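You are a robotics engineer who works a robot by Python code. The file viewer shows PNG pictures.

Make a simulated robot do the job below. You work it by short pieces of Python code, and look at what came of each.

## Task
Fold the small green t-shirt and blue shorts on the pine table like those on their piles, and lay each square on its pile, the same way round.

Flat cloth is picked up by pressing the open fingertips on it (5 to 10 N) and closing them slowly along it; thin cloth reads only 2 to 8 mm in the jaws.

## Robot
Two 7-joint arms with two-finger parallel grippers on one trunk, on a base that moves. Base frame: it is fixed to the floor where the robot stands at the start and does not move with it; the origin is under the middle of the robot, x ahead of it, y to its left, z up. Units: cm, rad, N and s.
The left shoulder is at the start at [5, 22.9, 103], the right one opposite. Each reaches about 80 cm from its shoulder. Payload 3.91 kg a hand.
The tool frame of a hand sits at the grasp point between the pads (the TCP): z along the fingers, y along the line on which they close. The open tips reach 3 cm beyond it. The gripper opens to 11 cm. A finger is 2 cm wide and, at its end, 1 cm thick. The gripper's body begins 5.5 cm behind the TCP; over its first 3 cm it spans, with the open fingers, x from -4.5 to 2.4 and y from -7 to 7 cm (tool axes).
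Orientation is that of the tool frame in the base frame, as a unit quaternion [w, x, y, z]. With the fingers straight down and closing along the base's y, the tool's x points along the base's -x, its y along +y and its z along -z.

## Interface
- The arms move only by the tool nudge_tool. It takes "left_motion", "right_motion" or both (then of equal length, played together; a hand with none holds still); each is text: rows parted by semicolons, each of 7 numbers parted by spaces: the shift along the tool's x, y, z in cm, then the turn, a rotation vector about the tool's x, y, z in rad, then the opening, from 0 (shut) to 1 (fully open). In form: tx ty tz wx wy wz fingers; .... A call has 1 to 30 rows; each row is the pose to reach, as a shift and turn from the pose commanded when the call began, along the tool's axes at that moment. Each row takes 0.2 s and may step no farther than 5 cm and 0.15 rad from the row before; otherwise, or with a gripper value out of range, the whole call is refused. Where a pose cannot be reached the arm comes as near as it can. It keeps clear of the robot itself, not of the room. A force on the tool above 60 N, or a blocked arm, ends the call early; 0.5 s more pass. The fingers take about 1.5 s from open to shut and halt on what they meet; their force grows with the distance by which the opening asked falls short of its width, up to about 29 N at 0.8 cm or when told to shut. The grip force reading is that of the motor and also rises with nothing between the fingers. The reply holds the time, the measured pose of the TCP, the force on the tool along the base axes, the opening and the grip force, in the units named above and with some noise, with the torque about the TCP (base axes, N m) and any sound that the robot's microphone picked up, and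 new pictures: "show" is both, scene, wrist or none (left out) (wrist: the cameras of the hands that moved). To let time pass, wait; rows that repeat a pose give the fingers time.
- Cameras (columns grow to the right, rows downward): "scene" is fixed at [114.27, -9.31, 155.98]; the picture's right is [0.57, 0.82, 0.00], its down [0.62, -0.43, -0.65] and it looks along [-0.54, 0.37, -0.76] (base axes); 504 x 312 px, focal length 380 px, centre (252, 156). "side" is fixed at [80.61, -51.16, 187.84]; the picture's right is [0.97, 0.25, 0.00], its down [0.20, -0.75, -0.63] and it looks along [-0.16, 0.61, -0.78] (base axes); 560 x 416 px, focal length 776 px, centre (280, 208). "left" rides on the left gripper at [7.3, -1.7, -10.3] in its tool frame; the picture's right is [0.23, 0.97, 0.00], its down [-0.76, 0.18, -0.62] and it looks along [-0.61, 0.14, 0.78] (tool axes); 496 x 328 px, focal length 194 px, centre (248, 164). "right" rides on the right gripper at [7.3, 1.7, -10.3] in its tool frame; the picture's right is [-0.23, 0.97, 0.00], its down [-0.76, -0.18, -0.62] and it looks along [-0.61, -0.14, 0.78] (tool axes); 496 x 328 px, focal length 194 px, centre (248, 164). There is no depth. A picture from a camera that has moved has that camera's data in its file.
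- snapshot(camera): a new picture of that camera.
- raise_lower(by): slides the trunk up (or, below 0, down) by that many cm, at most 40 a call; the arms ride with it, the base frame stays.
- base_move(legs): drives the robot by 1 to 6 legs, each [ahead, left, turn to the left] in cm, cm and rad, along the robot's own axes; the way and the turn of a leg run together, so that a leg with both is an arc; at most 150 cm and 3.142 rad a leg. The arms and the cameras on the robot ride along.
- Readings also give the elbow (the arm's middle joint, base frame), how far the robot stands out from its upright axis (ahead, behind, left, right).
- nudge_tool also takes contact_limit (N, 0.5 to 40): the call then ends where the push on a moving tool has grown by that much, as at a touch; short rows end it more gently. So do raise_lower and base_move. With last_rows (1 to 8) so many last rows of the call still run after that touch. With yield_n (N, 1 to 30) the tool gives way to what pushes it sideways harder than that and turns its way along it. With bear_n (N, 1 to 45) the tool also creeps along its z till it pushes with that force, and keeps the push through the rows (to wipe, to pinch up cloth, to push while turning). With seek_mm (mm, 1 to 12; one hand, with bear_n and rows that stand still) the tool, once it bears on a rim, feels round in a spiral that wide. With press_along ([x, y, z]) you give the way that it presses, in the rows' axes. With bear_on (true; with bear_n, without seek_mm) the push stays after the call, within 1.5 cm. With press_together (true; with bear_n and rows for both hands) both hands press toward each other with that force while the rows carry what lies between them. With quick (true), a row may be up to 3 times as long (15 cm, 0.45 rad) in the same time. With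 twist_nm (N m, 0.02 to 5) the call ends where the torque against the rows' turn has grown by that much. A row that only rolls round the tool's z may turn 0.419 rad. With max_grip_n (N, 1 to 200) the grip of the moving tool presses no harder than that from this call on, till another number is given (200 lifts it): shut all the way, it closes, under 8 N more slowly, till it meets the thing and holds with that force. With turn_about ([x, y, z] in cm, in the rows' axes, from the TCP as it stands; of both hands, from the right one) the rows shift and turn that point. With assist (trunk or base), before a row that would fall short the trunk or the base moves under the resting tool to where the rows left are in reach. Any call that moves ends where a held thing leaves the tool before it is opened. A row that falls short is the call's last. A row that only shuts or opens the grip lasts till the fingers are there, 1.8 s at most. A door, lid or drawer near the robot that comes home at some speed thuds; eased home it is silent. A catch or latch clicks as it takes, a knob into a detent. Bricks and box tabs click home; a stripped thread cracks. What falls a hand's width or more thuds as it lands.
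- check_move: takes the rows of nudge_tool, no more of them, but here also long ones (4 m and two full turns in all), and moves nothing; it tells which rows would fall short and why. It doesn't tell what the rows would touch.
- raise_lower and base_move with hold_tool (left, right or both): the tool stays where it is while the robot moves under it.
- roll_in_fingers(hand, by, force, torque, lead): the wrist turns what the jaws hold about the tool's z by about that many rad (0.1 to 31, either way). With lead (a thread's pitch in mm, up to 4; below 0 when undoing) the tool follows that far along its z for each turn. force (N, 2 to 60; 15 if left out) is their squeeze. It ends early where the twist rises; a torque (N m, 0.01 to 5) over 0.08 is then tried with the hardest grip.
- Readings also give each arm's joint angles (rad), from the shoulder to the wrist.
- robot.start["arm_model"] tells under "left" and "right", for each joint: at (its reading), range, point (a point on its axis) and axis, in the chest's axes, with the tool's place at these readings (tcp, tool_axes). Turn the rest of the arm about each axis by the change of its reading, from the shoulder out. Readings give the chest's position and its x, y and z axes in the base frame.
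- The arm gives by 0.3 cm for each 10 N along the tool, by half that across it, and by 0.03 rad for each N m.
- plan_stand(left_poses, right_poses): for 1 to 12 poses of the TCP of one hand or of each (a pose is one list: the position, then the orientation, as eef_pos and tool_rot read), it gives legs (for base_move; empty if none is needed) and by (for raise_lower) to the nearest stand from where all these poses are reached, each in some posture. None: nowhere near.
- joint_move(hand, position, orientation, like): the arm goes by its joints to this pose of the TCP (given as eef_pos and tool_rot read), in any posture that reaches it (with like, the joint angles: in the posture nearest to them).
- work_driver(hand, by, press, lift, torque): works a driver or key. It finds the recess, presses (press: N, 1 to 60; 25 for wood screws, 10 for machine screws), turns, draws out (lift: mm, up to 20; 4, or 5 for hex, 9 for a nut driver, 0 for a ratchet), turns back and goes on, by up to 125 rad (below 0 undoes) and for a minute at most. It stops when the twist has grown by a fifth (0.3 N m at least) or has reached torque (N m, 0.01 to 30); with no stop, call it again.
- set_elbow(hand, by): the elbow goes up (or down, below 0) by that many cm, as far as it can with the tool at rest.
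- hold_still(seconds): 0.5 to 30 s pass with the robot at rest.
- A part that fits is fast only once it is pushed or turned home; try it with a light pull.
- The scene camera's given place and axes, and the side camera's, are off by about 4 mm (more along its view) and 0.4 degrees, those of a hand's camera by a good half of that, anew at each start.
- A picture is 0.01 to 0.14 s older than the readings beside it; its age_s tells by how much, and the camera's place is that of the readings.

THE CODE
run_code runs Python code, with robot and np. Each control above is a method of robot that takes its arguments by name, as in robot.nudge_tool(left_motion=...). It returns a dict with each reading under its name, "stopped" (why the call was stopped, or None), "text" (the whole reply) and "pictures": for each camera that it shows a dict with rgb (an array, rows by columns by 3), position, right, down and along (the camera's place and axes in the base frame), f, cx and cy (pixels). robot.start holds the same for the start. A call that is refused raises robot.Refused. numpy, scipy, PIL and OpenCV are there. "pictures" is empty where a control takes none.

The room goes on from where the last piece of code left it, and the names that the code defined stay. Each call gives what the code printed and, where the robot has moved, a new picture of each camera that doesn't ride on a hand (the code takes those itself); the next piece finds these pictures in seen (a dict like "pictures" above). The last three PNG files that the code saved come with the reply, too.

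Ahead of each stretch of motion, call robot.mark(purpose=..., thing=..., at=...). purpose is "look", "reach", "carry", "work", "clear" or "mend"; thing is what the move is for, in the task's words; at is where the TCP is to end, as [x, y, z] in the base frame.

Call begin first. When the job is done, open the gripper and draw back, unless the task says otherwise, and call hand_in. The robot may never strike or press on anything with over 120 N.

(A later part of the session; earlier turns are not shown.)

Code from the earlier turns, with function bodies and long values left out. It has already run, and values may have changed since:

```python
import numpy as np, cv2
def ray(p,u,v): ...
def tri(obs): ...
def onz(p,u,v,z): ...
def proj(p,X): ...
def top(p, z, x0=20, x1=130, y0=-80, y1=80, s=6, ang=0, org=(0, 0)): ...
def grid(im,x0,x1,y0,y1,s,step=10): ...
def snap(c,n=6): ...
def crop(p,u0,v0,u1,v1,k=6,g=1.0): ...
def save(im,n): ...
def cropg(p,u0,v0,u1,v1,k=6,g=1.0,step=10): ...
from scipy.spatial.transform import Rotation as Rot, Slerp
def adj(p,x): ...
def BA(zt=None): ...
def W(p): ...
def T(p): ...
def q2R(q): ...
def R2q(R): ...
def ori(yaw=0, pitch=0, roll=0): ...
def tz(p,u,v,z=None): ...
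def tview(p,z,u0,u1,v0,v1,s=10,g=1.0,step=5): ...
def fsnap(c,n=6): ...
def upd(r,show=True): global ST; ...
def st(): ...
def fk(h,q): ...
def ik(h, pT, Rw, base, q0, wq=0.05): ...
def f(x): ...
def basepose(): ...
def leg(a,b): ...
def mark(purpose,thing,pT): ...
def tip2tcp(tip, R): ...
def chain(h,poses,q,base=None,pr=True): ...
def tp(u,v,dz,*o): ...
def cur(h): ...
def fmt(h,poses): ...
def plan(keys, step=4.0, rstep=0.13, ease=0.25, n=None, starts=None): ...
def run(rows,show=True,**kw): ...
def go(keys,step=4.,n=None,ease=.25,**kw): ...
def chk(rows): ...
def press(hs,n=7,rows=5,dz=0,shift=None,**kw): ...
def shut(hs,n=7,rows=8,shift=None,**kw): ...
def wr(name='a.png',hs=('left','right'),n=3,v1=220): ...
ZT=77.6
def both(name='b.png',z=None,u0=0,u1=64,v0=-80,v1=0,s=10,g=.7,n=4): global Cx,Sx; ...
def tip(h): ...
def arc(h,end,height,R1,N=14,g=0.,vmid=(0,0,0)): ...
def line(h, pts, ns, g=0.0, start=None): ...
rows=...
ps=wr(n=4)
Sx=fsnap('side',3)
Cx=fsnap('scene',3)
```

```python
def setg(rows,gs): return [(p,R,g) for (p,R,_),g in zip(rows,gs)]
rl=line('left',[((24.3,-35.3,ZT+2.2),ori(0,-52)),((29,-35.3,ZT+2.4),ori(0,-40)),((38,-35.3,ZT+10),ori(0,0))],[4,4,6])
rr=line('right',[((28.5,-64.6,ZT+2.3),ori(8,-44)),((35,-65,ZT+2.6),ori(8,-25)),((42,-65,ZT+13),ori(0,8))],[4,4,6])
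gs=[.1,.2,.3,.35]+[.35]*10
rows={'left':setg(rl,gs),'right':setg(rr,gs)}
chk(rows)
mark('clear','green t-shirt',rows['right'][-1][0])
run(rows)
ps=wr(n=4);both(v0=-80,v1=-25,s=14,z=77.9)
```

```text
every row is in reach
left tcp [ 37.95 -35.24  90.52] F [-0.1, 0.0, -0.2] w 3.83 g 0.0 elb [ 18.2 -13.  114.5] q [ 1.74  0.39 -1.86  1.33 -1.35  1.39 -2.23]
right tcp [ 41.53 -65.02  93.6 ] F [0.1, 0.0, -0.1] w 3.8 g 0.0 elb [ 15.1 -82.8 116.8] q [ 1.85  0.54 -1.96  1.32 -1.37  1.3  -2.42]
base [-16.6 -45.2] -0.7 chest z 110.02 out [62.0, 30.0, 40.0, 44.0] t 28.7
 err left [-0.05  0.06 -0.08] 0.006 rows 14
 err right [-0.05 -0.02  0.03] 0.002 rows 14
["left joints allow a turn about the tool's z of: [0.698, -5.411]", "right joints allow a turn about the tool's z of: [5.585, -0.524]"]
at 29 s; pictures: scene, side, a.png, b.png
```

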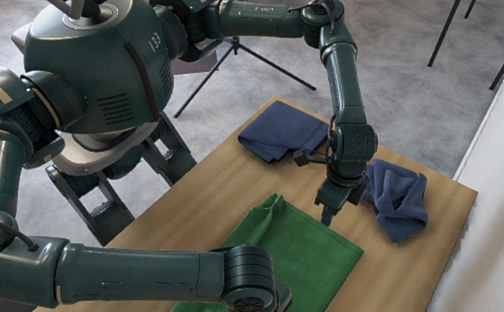

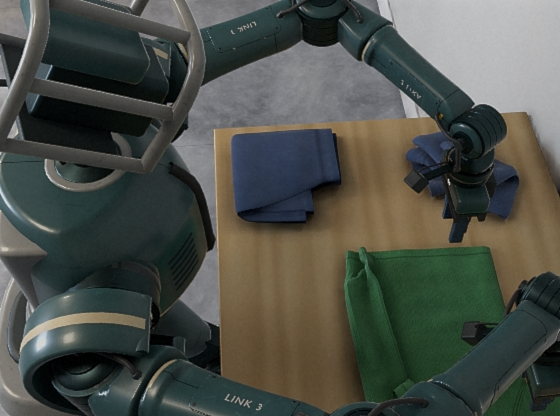

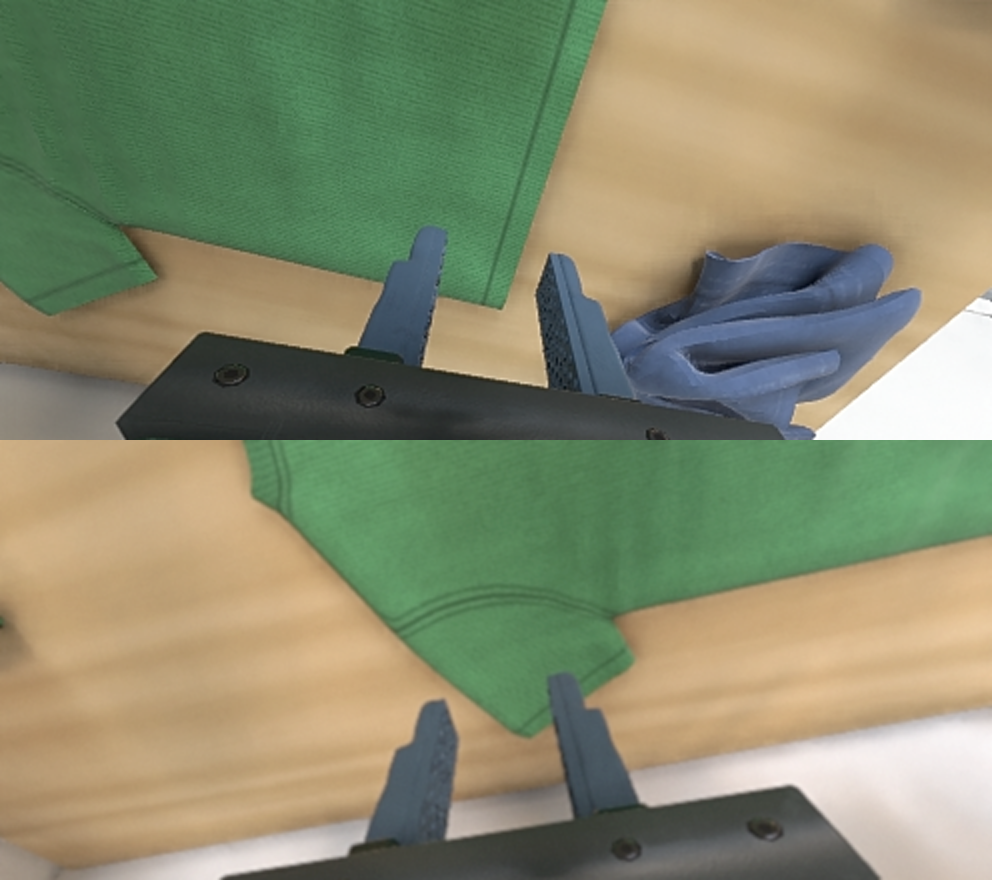

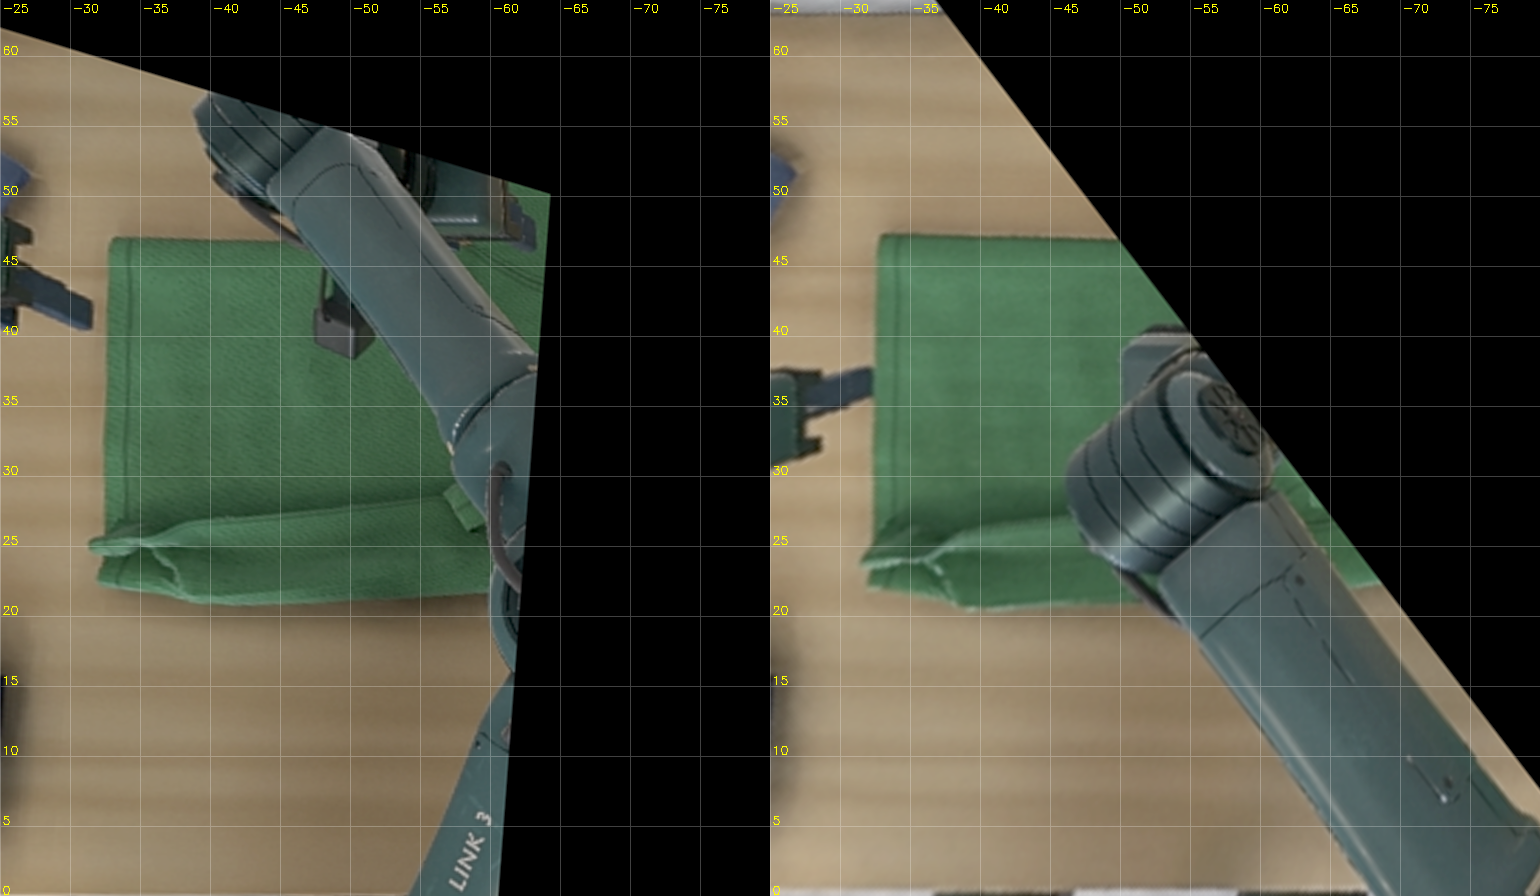

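```python
Sx=fsnap('side',10);Cx=fsnap('scene',10)
save(np.hstack([crop(Sx,335,235,395,315,10,.6),crop(Cx,240,183,300,243,13.34,.6)[:800]]),'a.png')
save(np.hstack([crop(Sx,350,356,450,416,8,.6),crop(Cx,160,252,320,312,8,.6)[:,:800]]),'b.png')
```

```text
at 29 s; pictures: a.png, b.png
```

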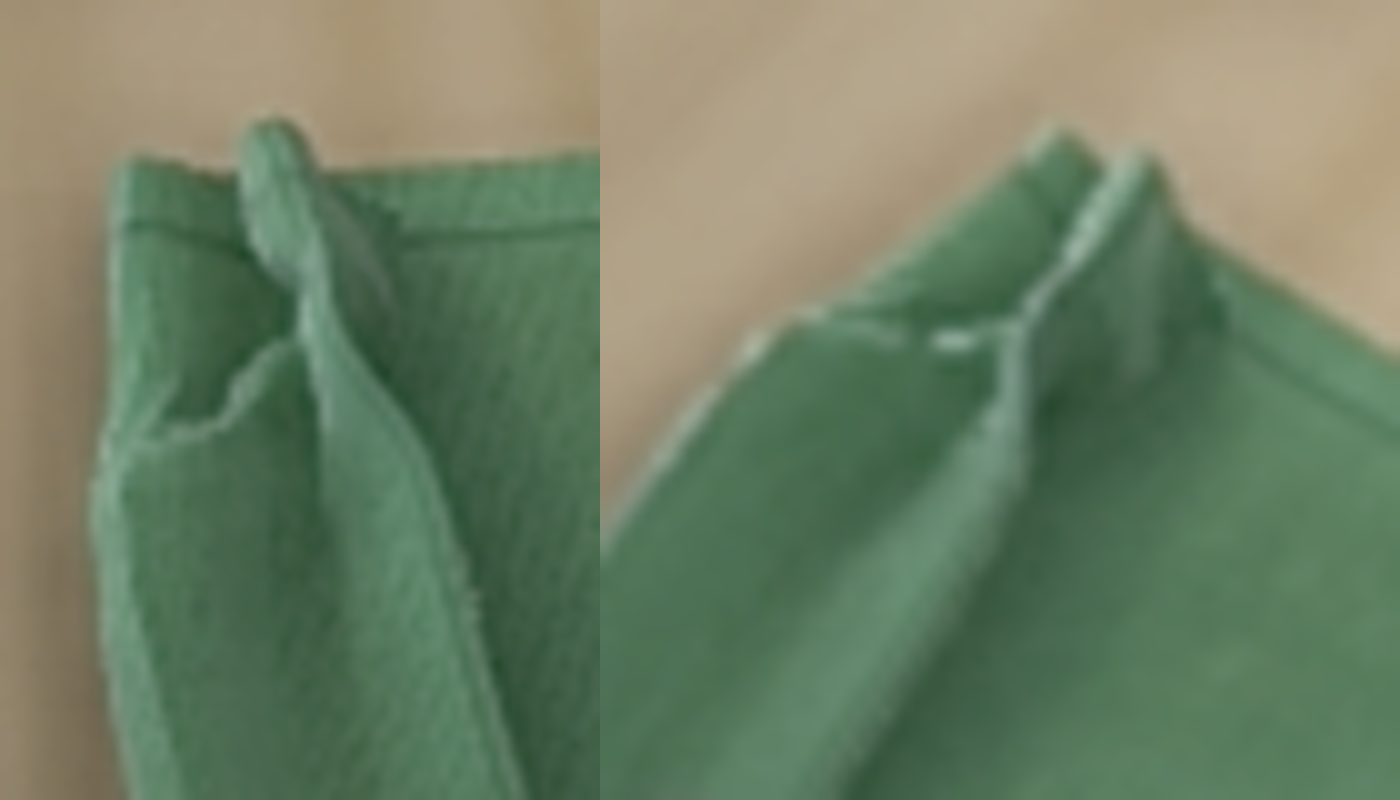

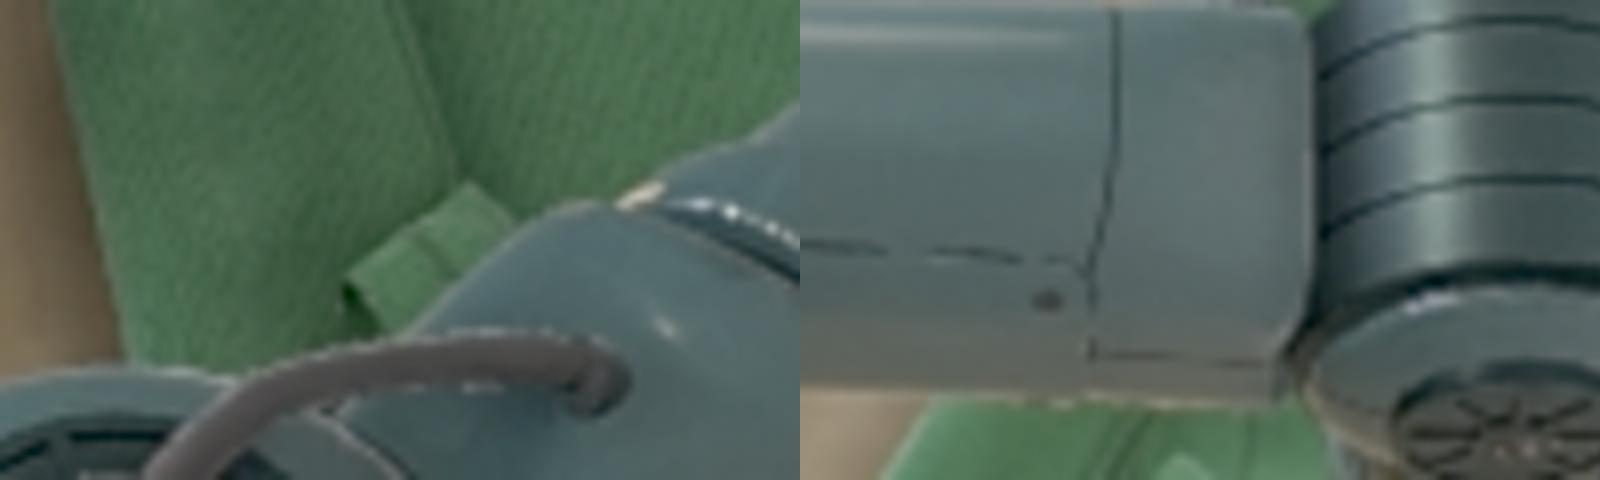

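```python
rows=plan({'left':[(*tp(28,-35,9,0,0),.2),(*tp(21,-35,5.5,0,0),.15)],'right':[(*tp(31,-64,11,0,3),.3),(*tp(22,-63,7.5,0,0),.25)]})
mark('mend','green t-shirt',rows['right'][-1][0])
run(rows)
ps=wr(n=5)
save(np.hstack([tview(ps['left'],ZT+.7,15,45,-58,-26,24,.75),tview(ps['right'],ZT+.7,15,45,-82,-48,24,.75)]),'b.png')
```

```text
left tcp [ 21.   -34.92  86.11] F [0.2, 0.0, -0.2] w 1.82 g 0.1 elb [ 15.6  -7.  114.6] q [ 1.77  0.59 -1.96  2.06 -1.55  1.25 -1.7 ]
right tcp [ 22.02 -62.95  88.01] F [0.2, 0.3, -0.1] w 2.71 g 0.0 elb [ 10.6 -89.1 116.8] q [ 1.91  0.78 -2.07  2.09 -1.49  1.23 -1.91]
base [-16.6 -45.2] -0.7 chest z 110.06 out [43.0, 30.0, 46.0, 50.0] t 30.7
 err left [0.   0.08 0.01] 0.005 rows 7
 err right [ 0.02  0.05 -0.09] 0.005 rows 7
["left joints allow a turn about the tool's z of: [1.222, -4.712]", "right joints allow a turn about the tool's z of: [4.887, -1.047]"]
at 31 s; pictures: scene, side, a.png, b.png
```

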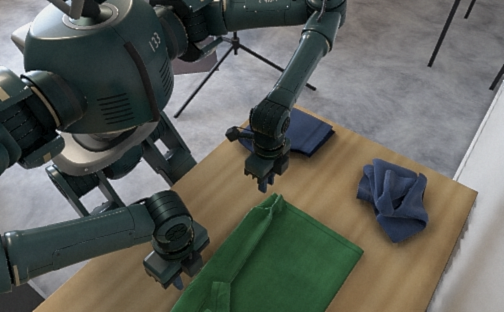

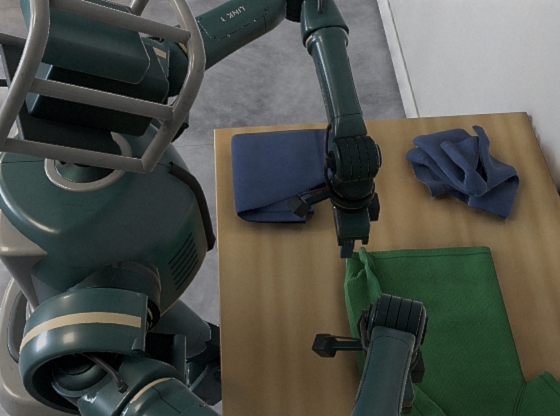

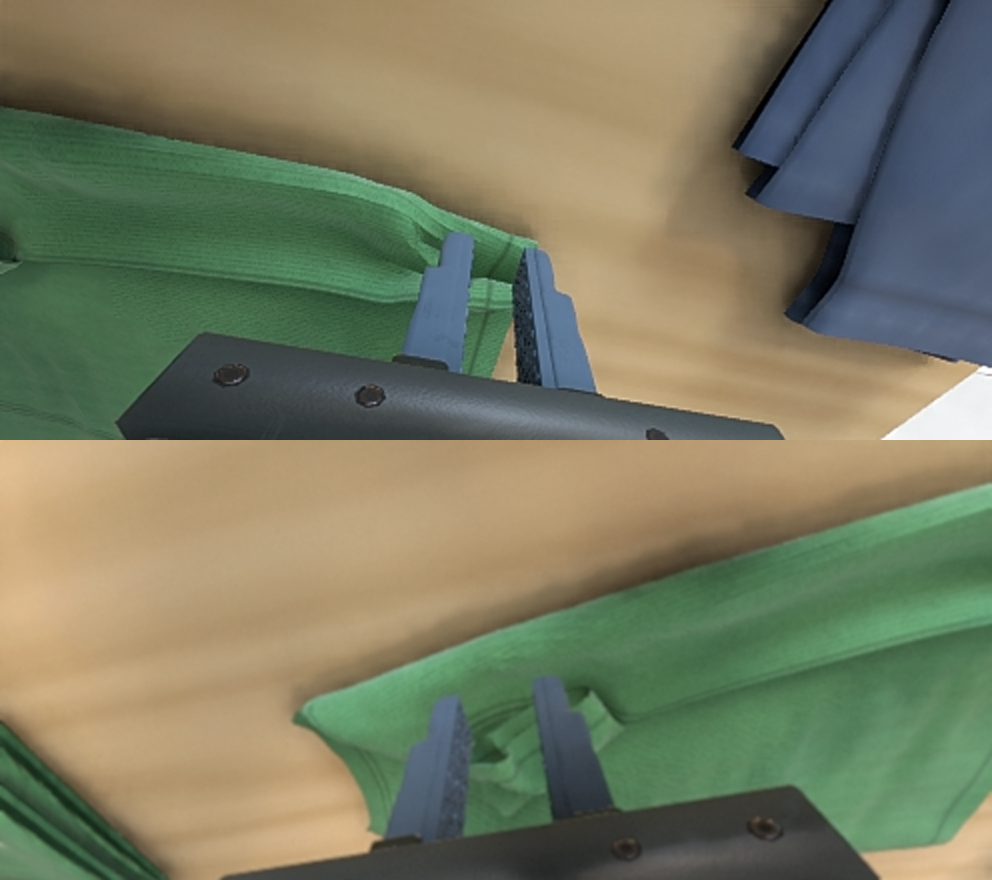

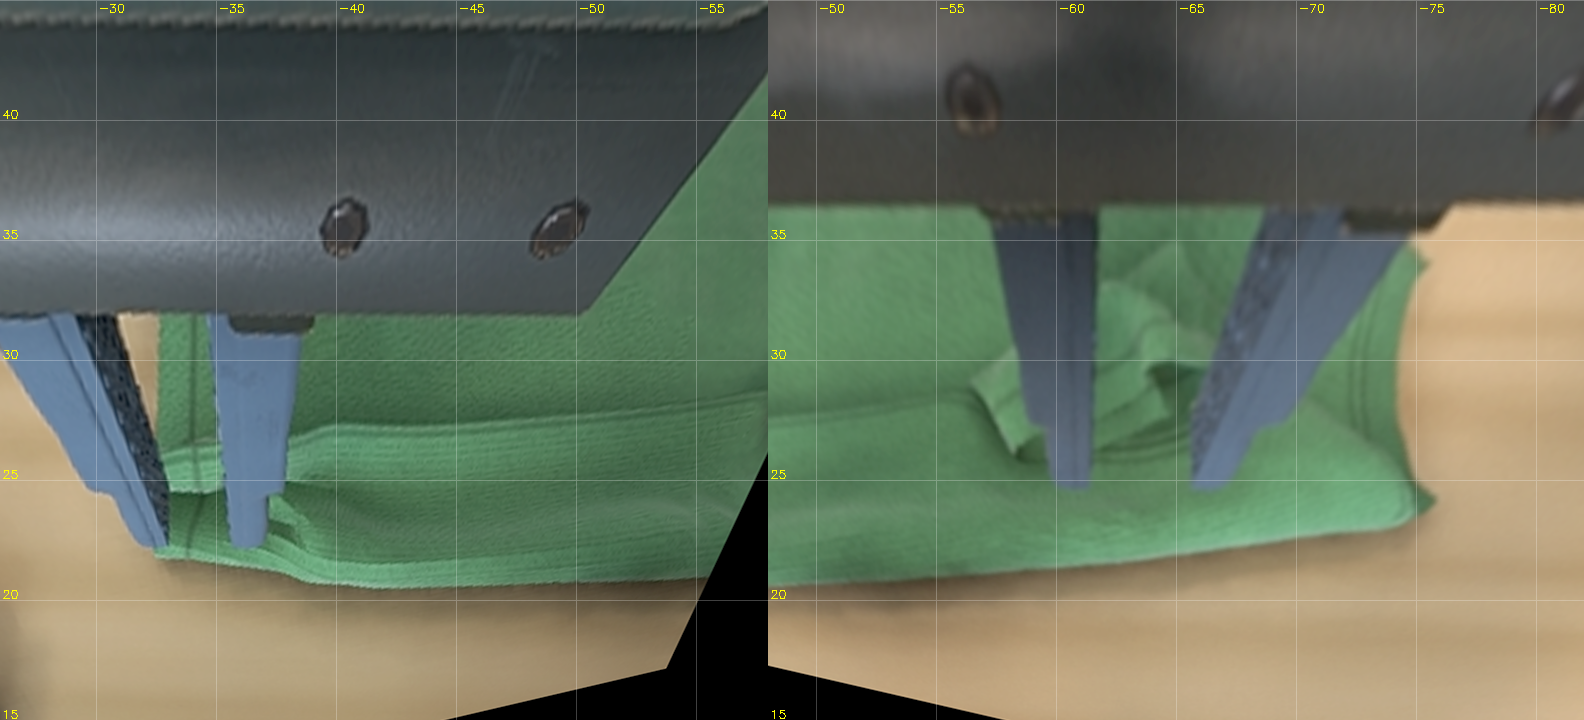

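```python
ps={h:snap(h,12) for h in('left','right')};Cx=fsnap('scene',10)
save(np.hstack([crop(ps['left'],180,85,290,185,8,.7),crop(ps['right'],205,100,325,200,8,.7)[:,:800]]),'a.png')
save(np.hstack([crop(Cx,180,252,260,312,10,.6),crop(Cx,240,183,300,243,10,.6)]),'b.png')
```

```text
at 31 s; pictures: a.png, b.png
```

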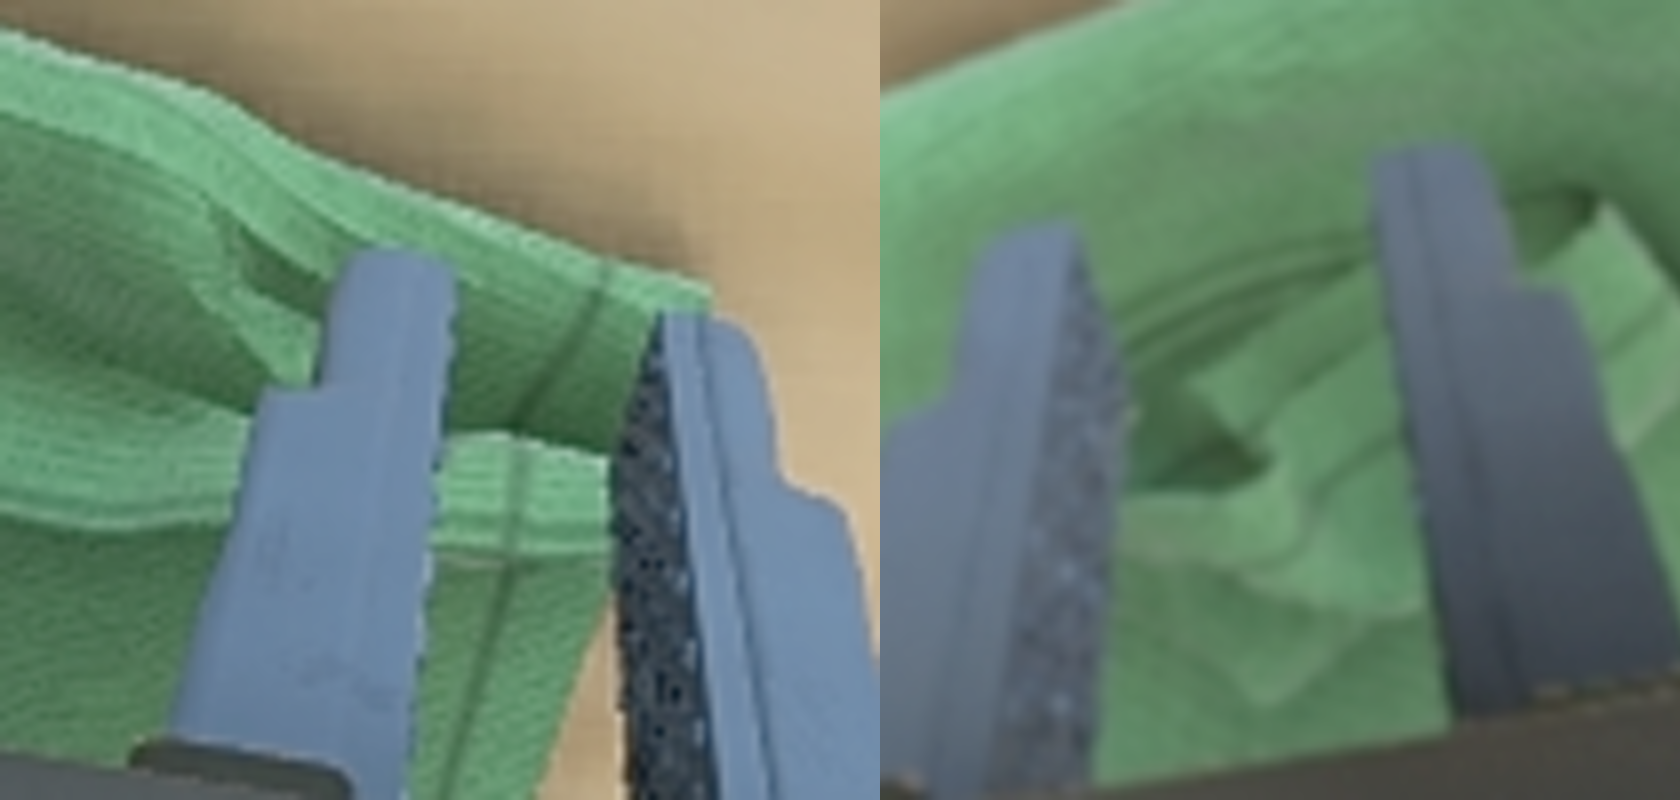

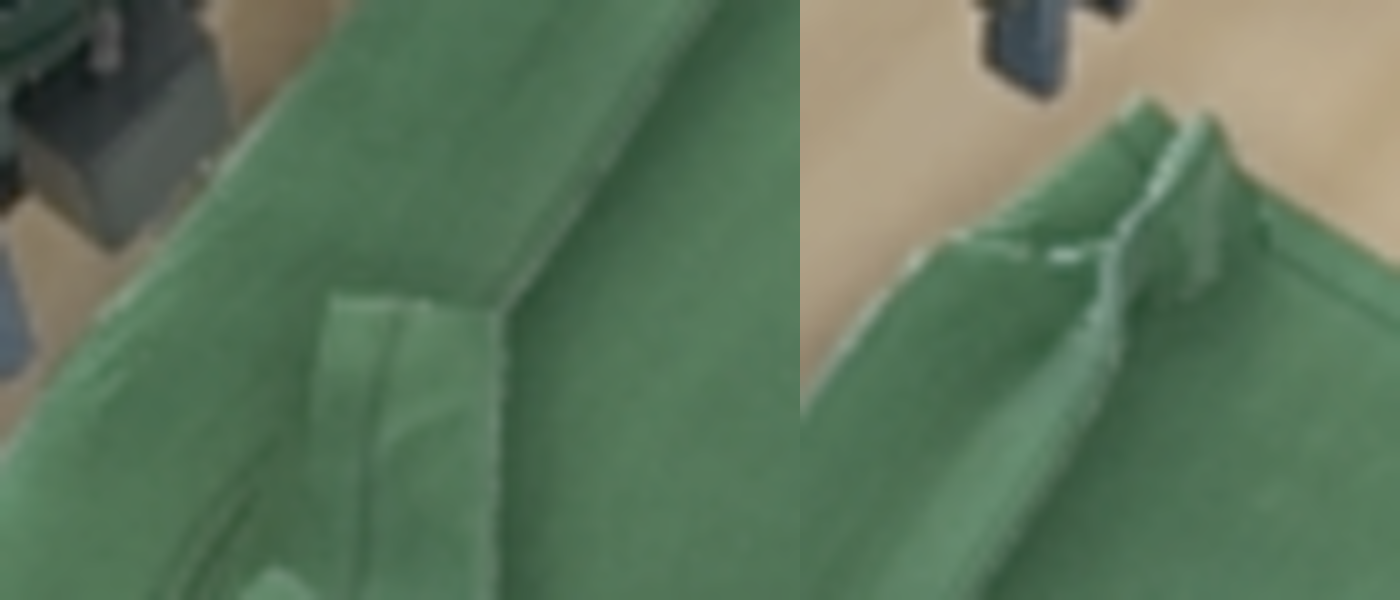

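```python
rl=line('left',[((22.6,-34.8,ZT+1.5),ori(0,0)),((24.5,-34.8,ZT+1.0),ori(0,0)),((31,-34.8,ZT+.9),ori(0,0)),((31.5,-34.8,ZT+7),ori(0,0))],[3,2,8,4],g=.15)
rr=line('right',[((24,-63.8,ZT+1.8),ori(12,0)),((25.8,-63.3,ZT+1.05),ori(15,0)),((38,-58,ZT+1.05),ori(15,3)),((38,-60,ZT+10),ori(0,-8))],[3,2,8,4],g=.2)
rows={'left':rl,'right':rr};chk(rows)
mark('mend','green t-shirt',rows['right'][-1][0])
run(rows)
ps=wr(n=5);both(v0=-80,v1=-25,s=14,z=78)
save(np.hstack([tview(ps['left'],ZT+.7,15,45,-58,-26,24,.75),tview(ps['right'],ZT+.7,15,45,-82,-48,24,.75)]),'c.png')
```

```text
every row is in reach
left tcp [ 31.49 -34.82  87.6 ] F [0.1, 0.2, 0.0] w 1.62 g 0.1 elb [ 16.9  -9.6 114.1] q [ 1.74  0.5  -1.91  1.65 -1.44  1.31 -2.02]
right tcp [ 38.43 -60.03  90.63] F [0.2, 0.2, -0.2] w 2.21 g 0.1 elb [ 17.6 -78.2 114.5] q [ 1.74  0.37 -1.92  1.16 -1.22  1.49 -2.43]
base [-16.6 -45.2] -0.7 chest z 110.03 out [63.0, 30.0, 43.0, 40.0] t 34.6
 err left [-0.01 -0.02 -0.  ] 0.002 rows 17
 err right [ 0.01 -0.03  0.06] 0.002 rows 17
["left joints allow a turn about the tool's z of: [0.873, -5.236]", "right joints allow a turn about the tool's z of: [5.585, -0.524]"]
at 35 s; pictures: scene, side, a.png, b.png, c.png
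```

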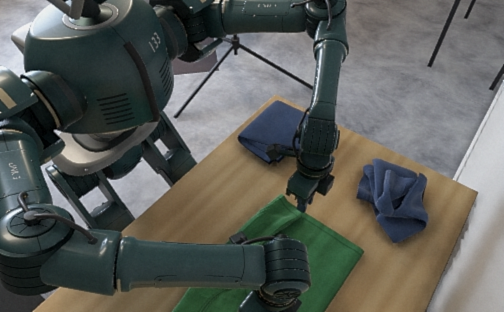

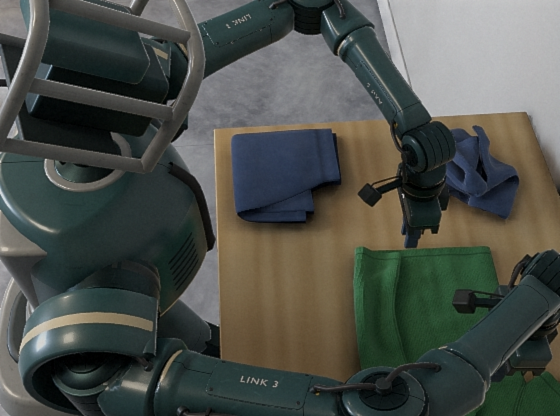

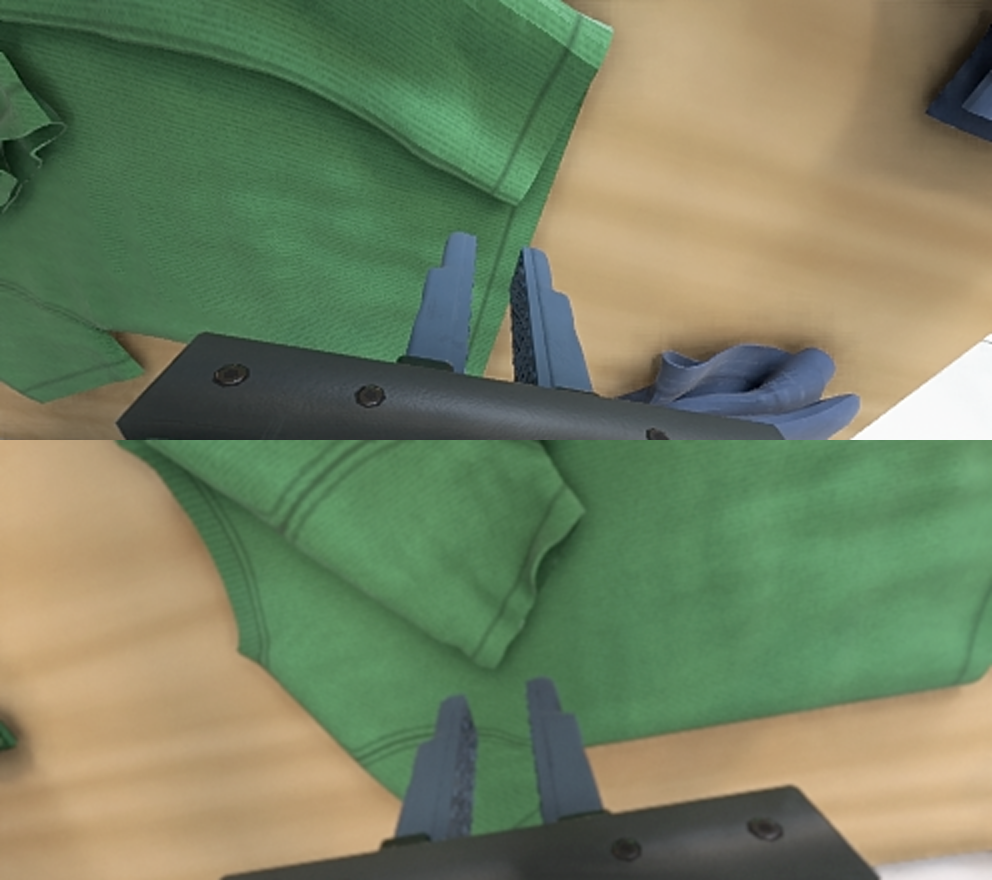

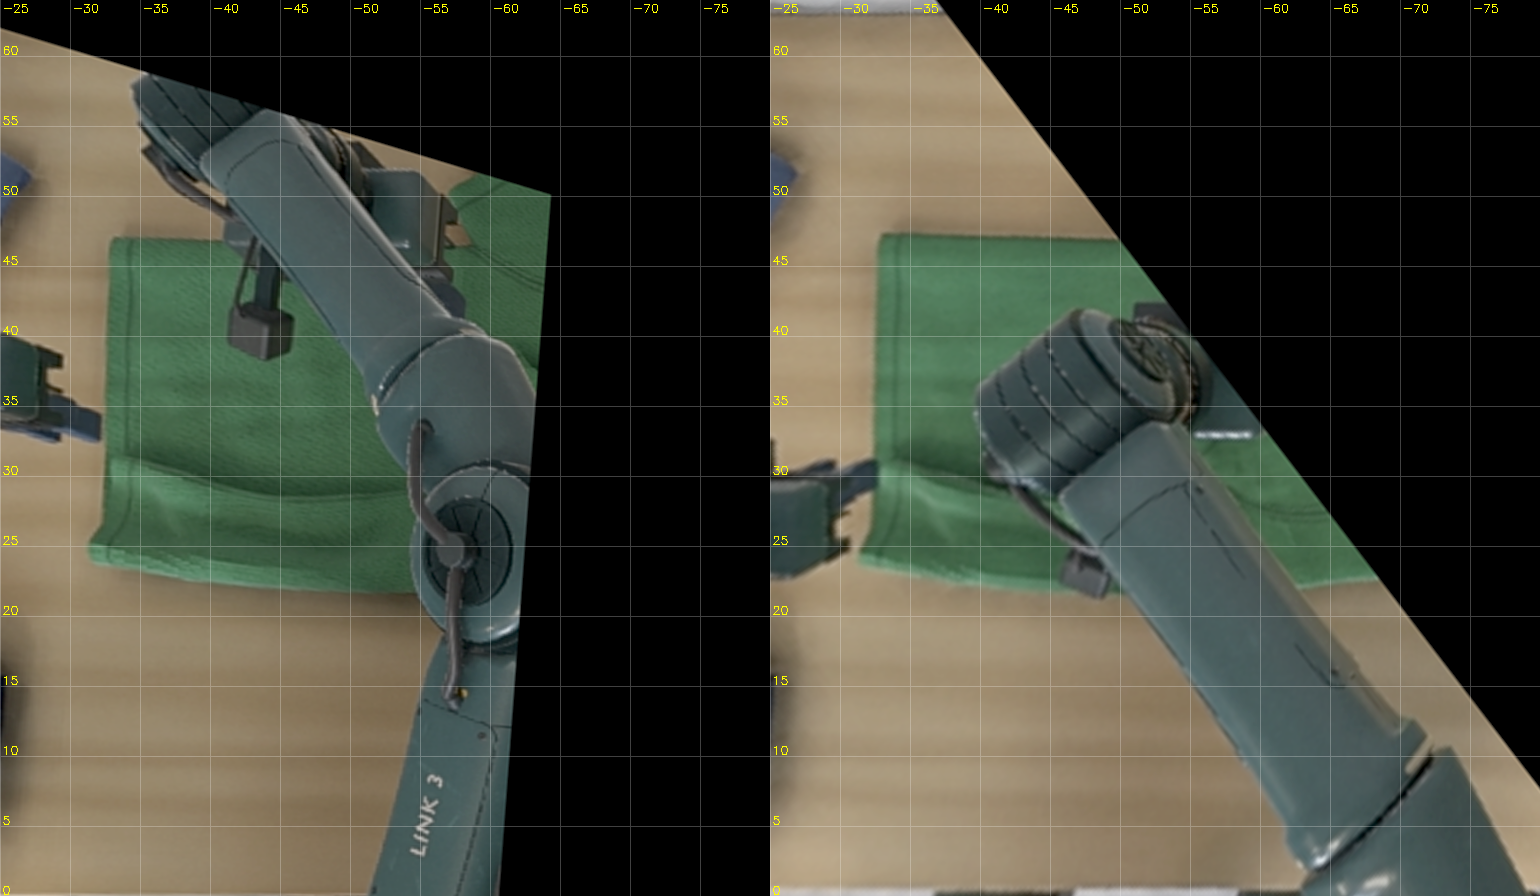

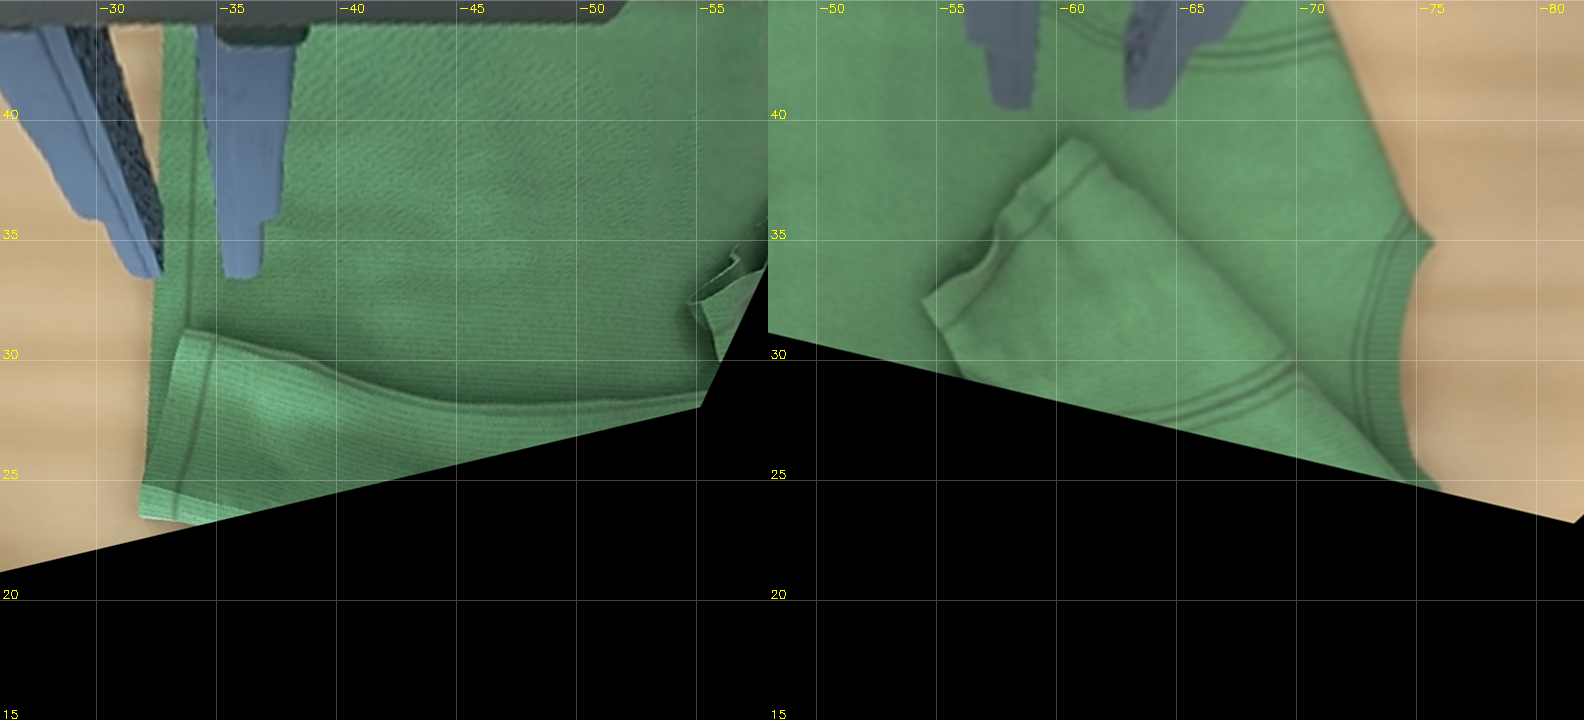

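```python
rl=line('left',[((28.3,-34.8,ZT+2),ori(0,0)),((27,-34.8,ZT+.85),ori(0,0)),((23.0,-34.6,ZT+.85),ori(0,0)),((23.5,-34.6,ZT+7),ori(0,0))],[5,2,6,4],g=.15)
rr=line('right',[((29,-68.5,ZT+2.5),ori(0,0)),((27.3,-69.5,ZT+1.0),ori(0,0)),((23.0,-70.6,ZT+1.0),ori(0,0)),((24,-70,ZT+9),ori(0,0))],[5,2,6,4],g=.15)
rows={'left':rl,'right':rr};chk(rows)
mark('mend','green t-shirt',rows['right'][-1][0])
run(rows)
ps=wr(n=5);both(v0=-80,v1=-25,s=14,z=78)
save(np.hstack([tview(ps['left'],ZT+.7,15,45,-58,-26,24,.75),tview(ps['right'],ZT+.7,15,45,-82,-48,24,.75)]),'c.png')
```

```text
every row is in reach
left tcp [ 23.49 -34.64  87.58] F [-0.1, 0.1, -0.1] w 1.62 g 0.0 elb [ 15.4  -6.9 114.9] q [ 1.78  0.6  -1.92  1.99 -1.51  1.29 -1.78]
right tcp [ 23.99 -69.99  89.57] F [0.1, 0.0, -0.4] w 1.58 g 0.0 elb [  6.3 -93.1 116.1] q [ 1.95  0.97 -2.08  2.03 -1.46  1.31 -2.15]
base [-16.6 -45.2] -0.7 chest z 110.03 out [46.0, 30.0, 46.0, 54.0] t 38.4
 err left [-0.01 -0.04 -0.02] 0.003 rows 17
 err right [-0.01  0.01 -0.03] 0.004 rows 17
["left joints allow a turn about the tool's z of: [1.222, -4.887]", "right joints allow a turn about the tool's z of: [5.236, -0.873]"]
at 38 s; pictures: scene, side, a.png, b.png, c.png
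```

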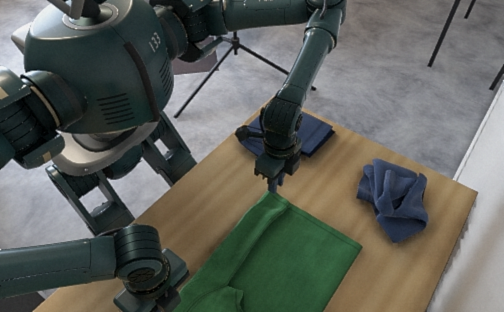

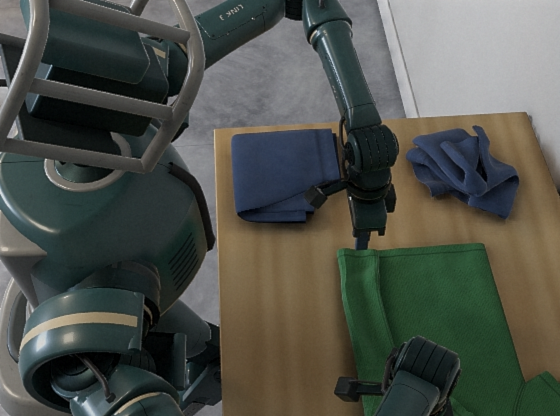

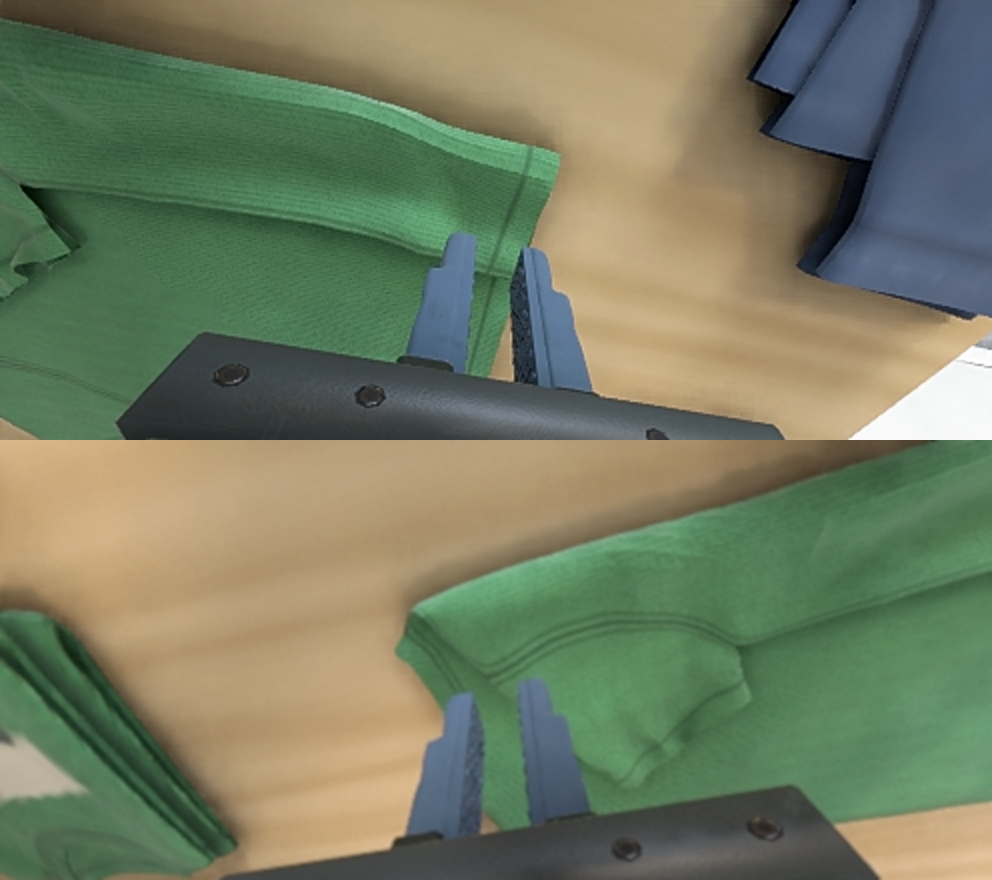

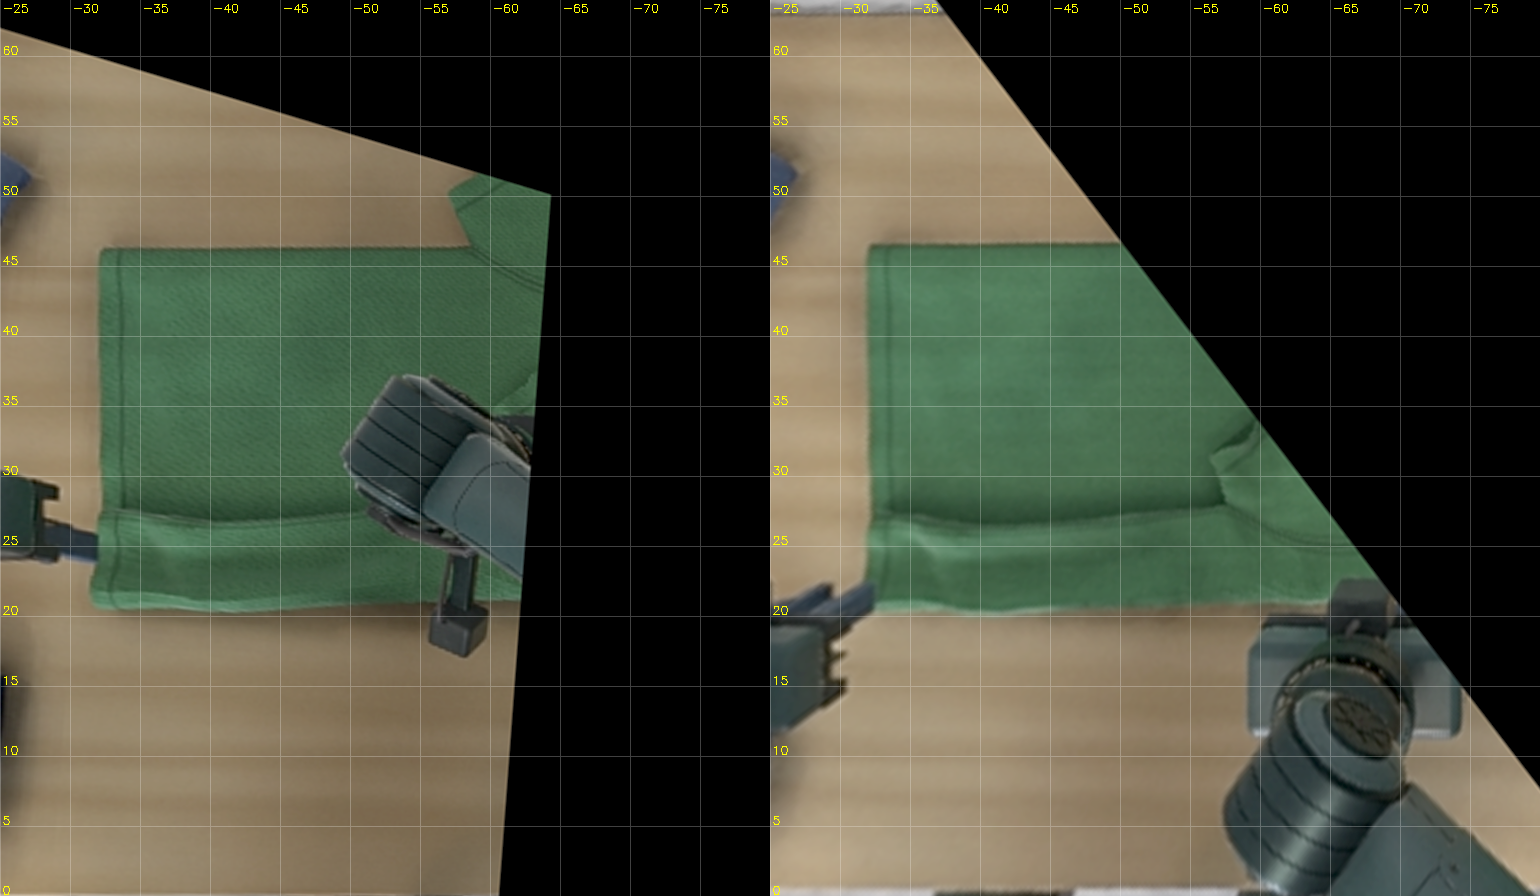

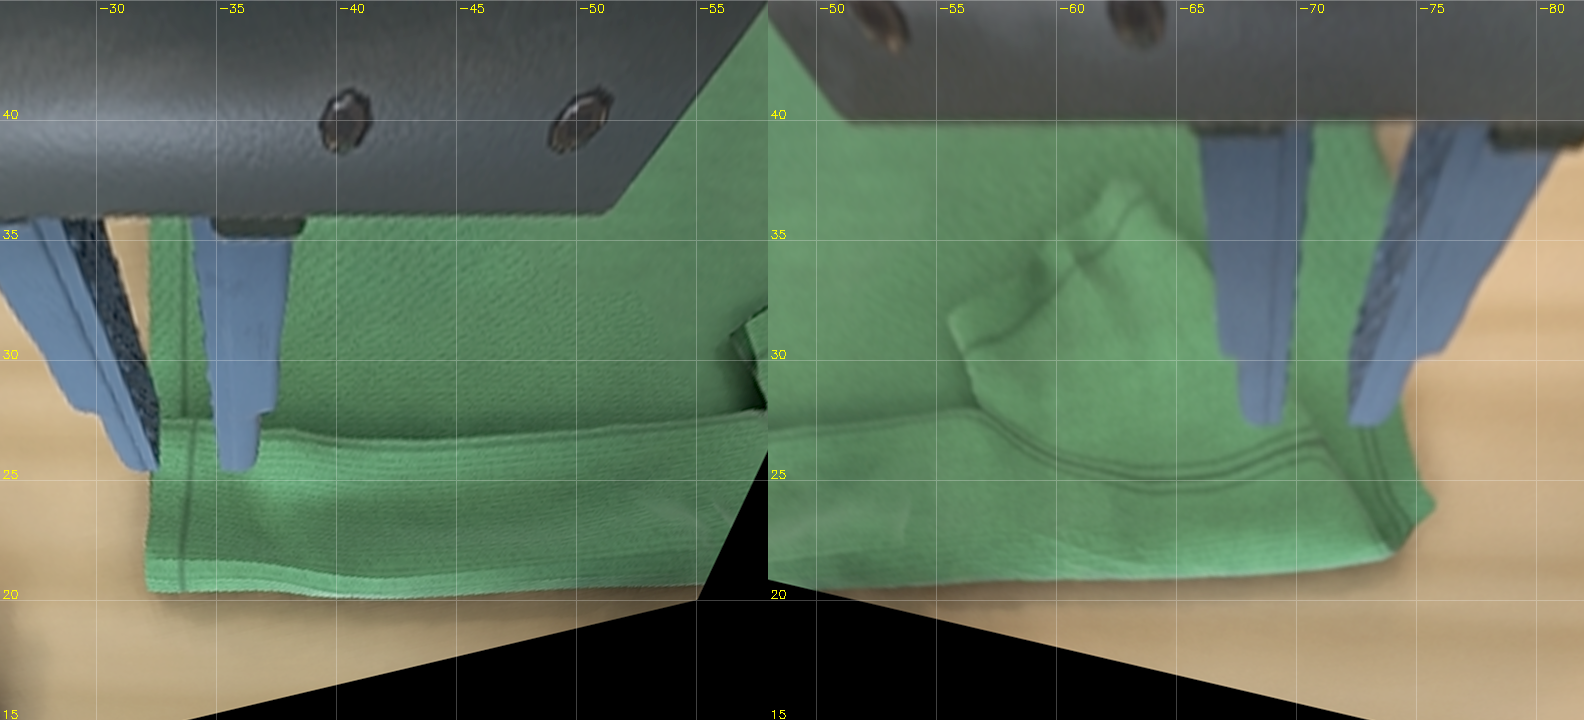

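```python
rows=plan({'left':[(*tp(38,-35,7.5,0,5),.22),(*tp(45.4,-34.8,3,0,12),.29)],'right':[(*tp(42,-65.5,8.5,10,18),.22),(*tp(53.2,-63.2,3,20,32),.29)]})
chk(rows)
mark('reach','green t-shirt',rows['right'][-1][0])
run(rows)
ps=wr(n=5)
save(np.hstack([tview(ps['left'],ZT+.3,35,62,-48,-24,28,.75),tview(ps['right'],ZT+.3,35,62,-78,-50,28,.75)]),'c.png')
```

```text
every row is in reach
left tcp [ 44.83 -34.81  83.53] F [-0.2, 0.0, 0.0] w 3.23 g 0.0 elb [ 19.3 -15.7 110.4] q [ 1.61  0.3  -1.93  1.12 -1.54  1.14 -2.29]
right tcp [ 51.72 -63.69  83.29] F [-0.5, -0.1, -0.2] w 3.1 g 0.0 elb [ 17.  -80.7 108.5] q [ 1.55  0.46 -1.92  1.06 -1.58  0.7  -2.83]
base [-16.6 -45.2] -0.7 chest z 109.75 out [72.0, 30.0, 38.0, 42.0] t 40.8
 err left [ 0.05 -0.01 -0.  ] 0.004 rows 9
 err right [0.02 0.05 0.15] 0.004 rows 9
["left joints allow a turn about the tool's z of: [0.698, -5.236]", "right joints allow a turn about the tool's z of: [5.76, -0.175]"]
at 41 s; pictures: scene, side, a.png, c.png
```

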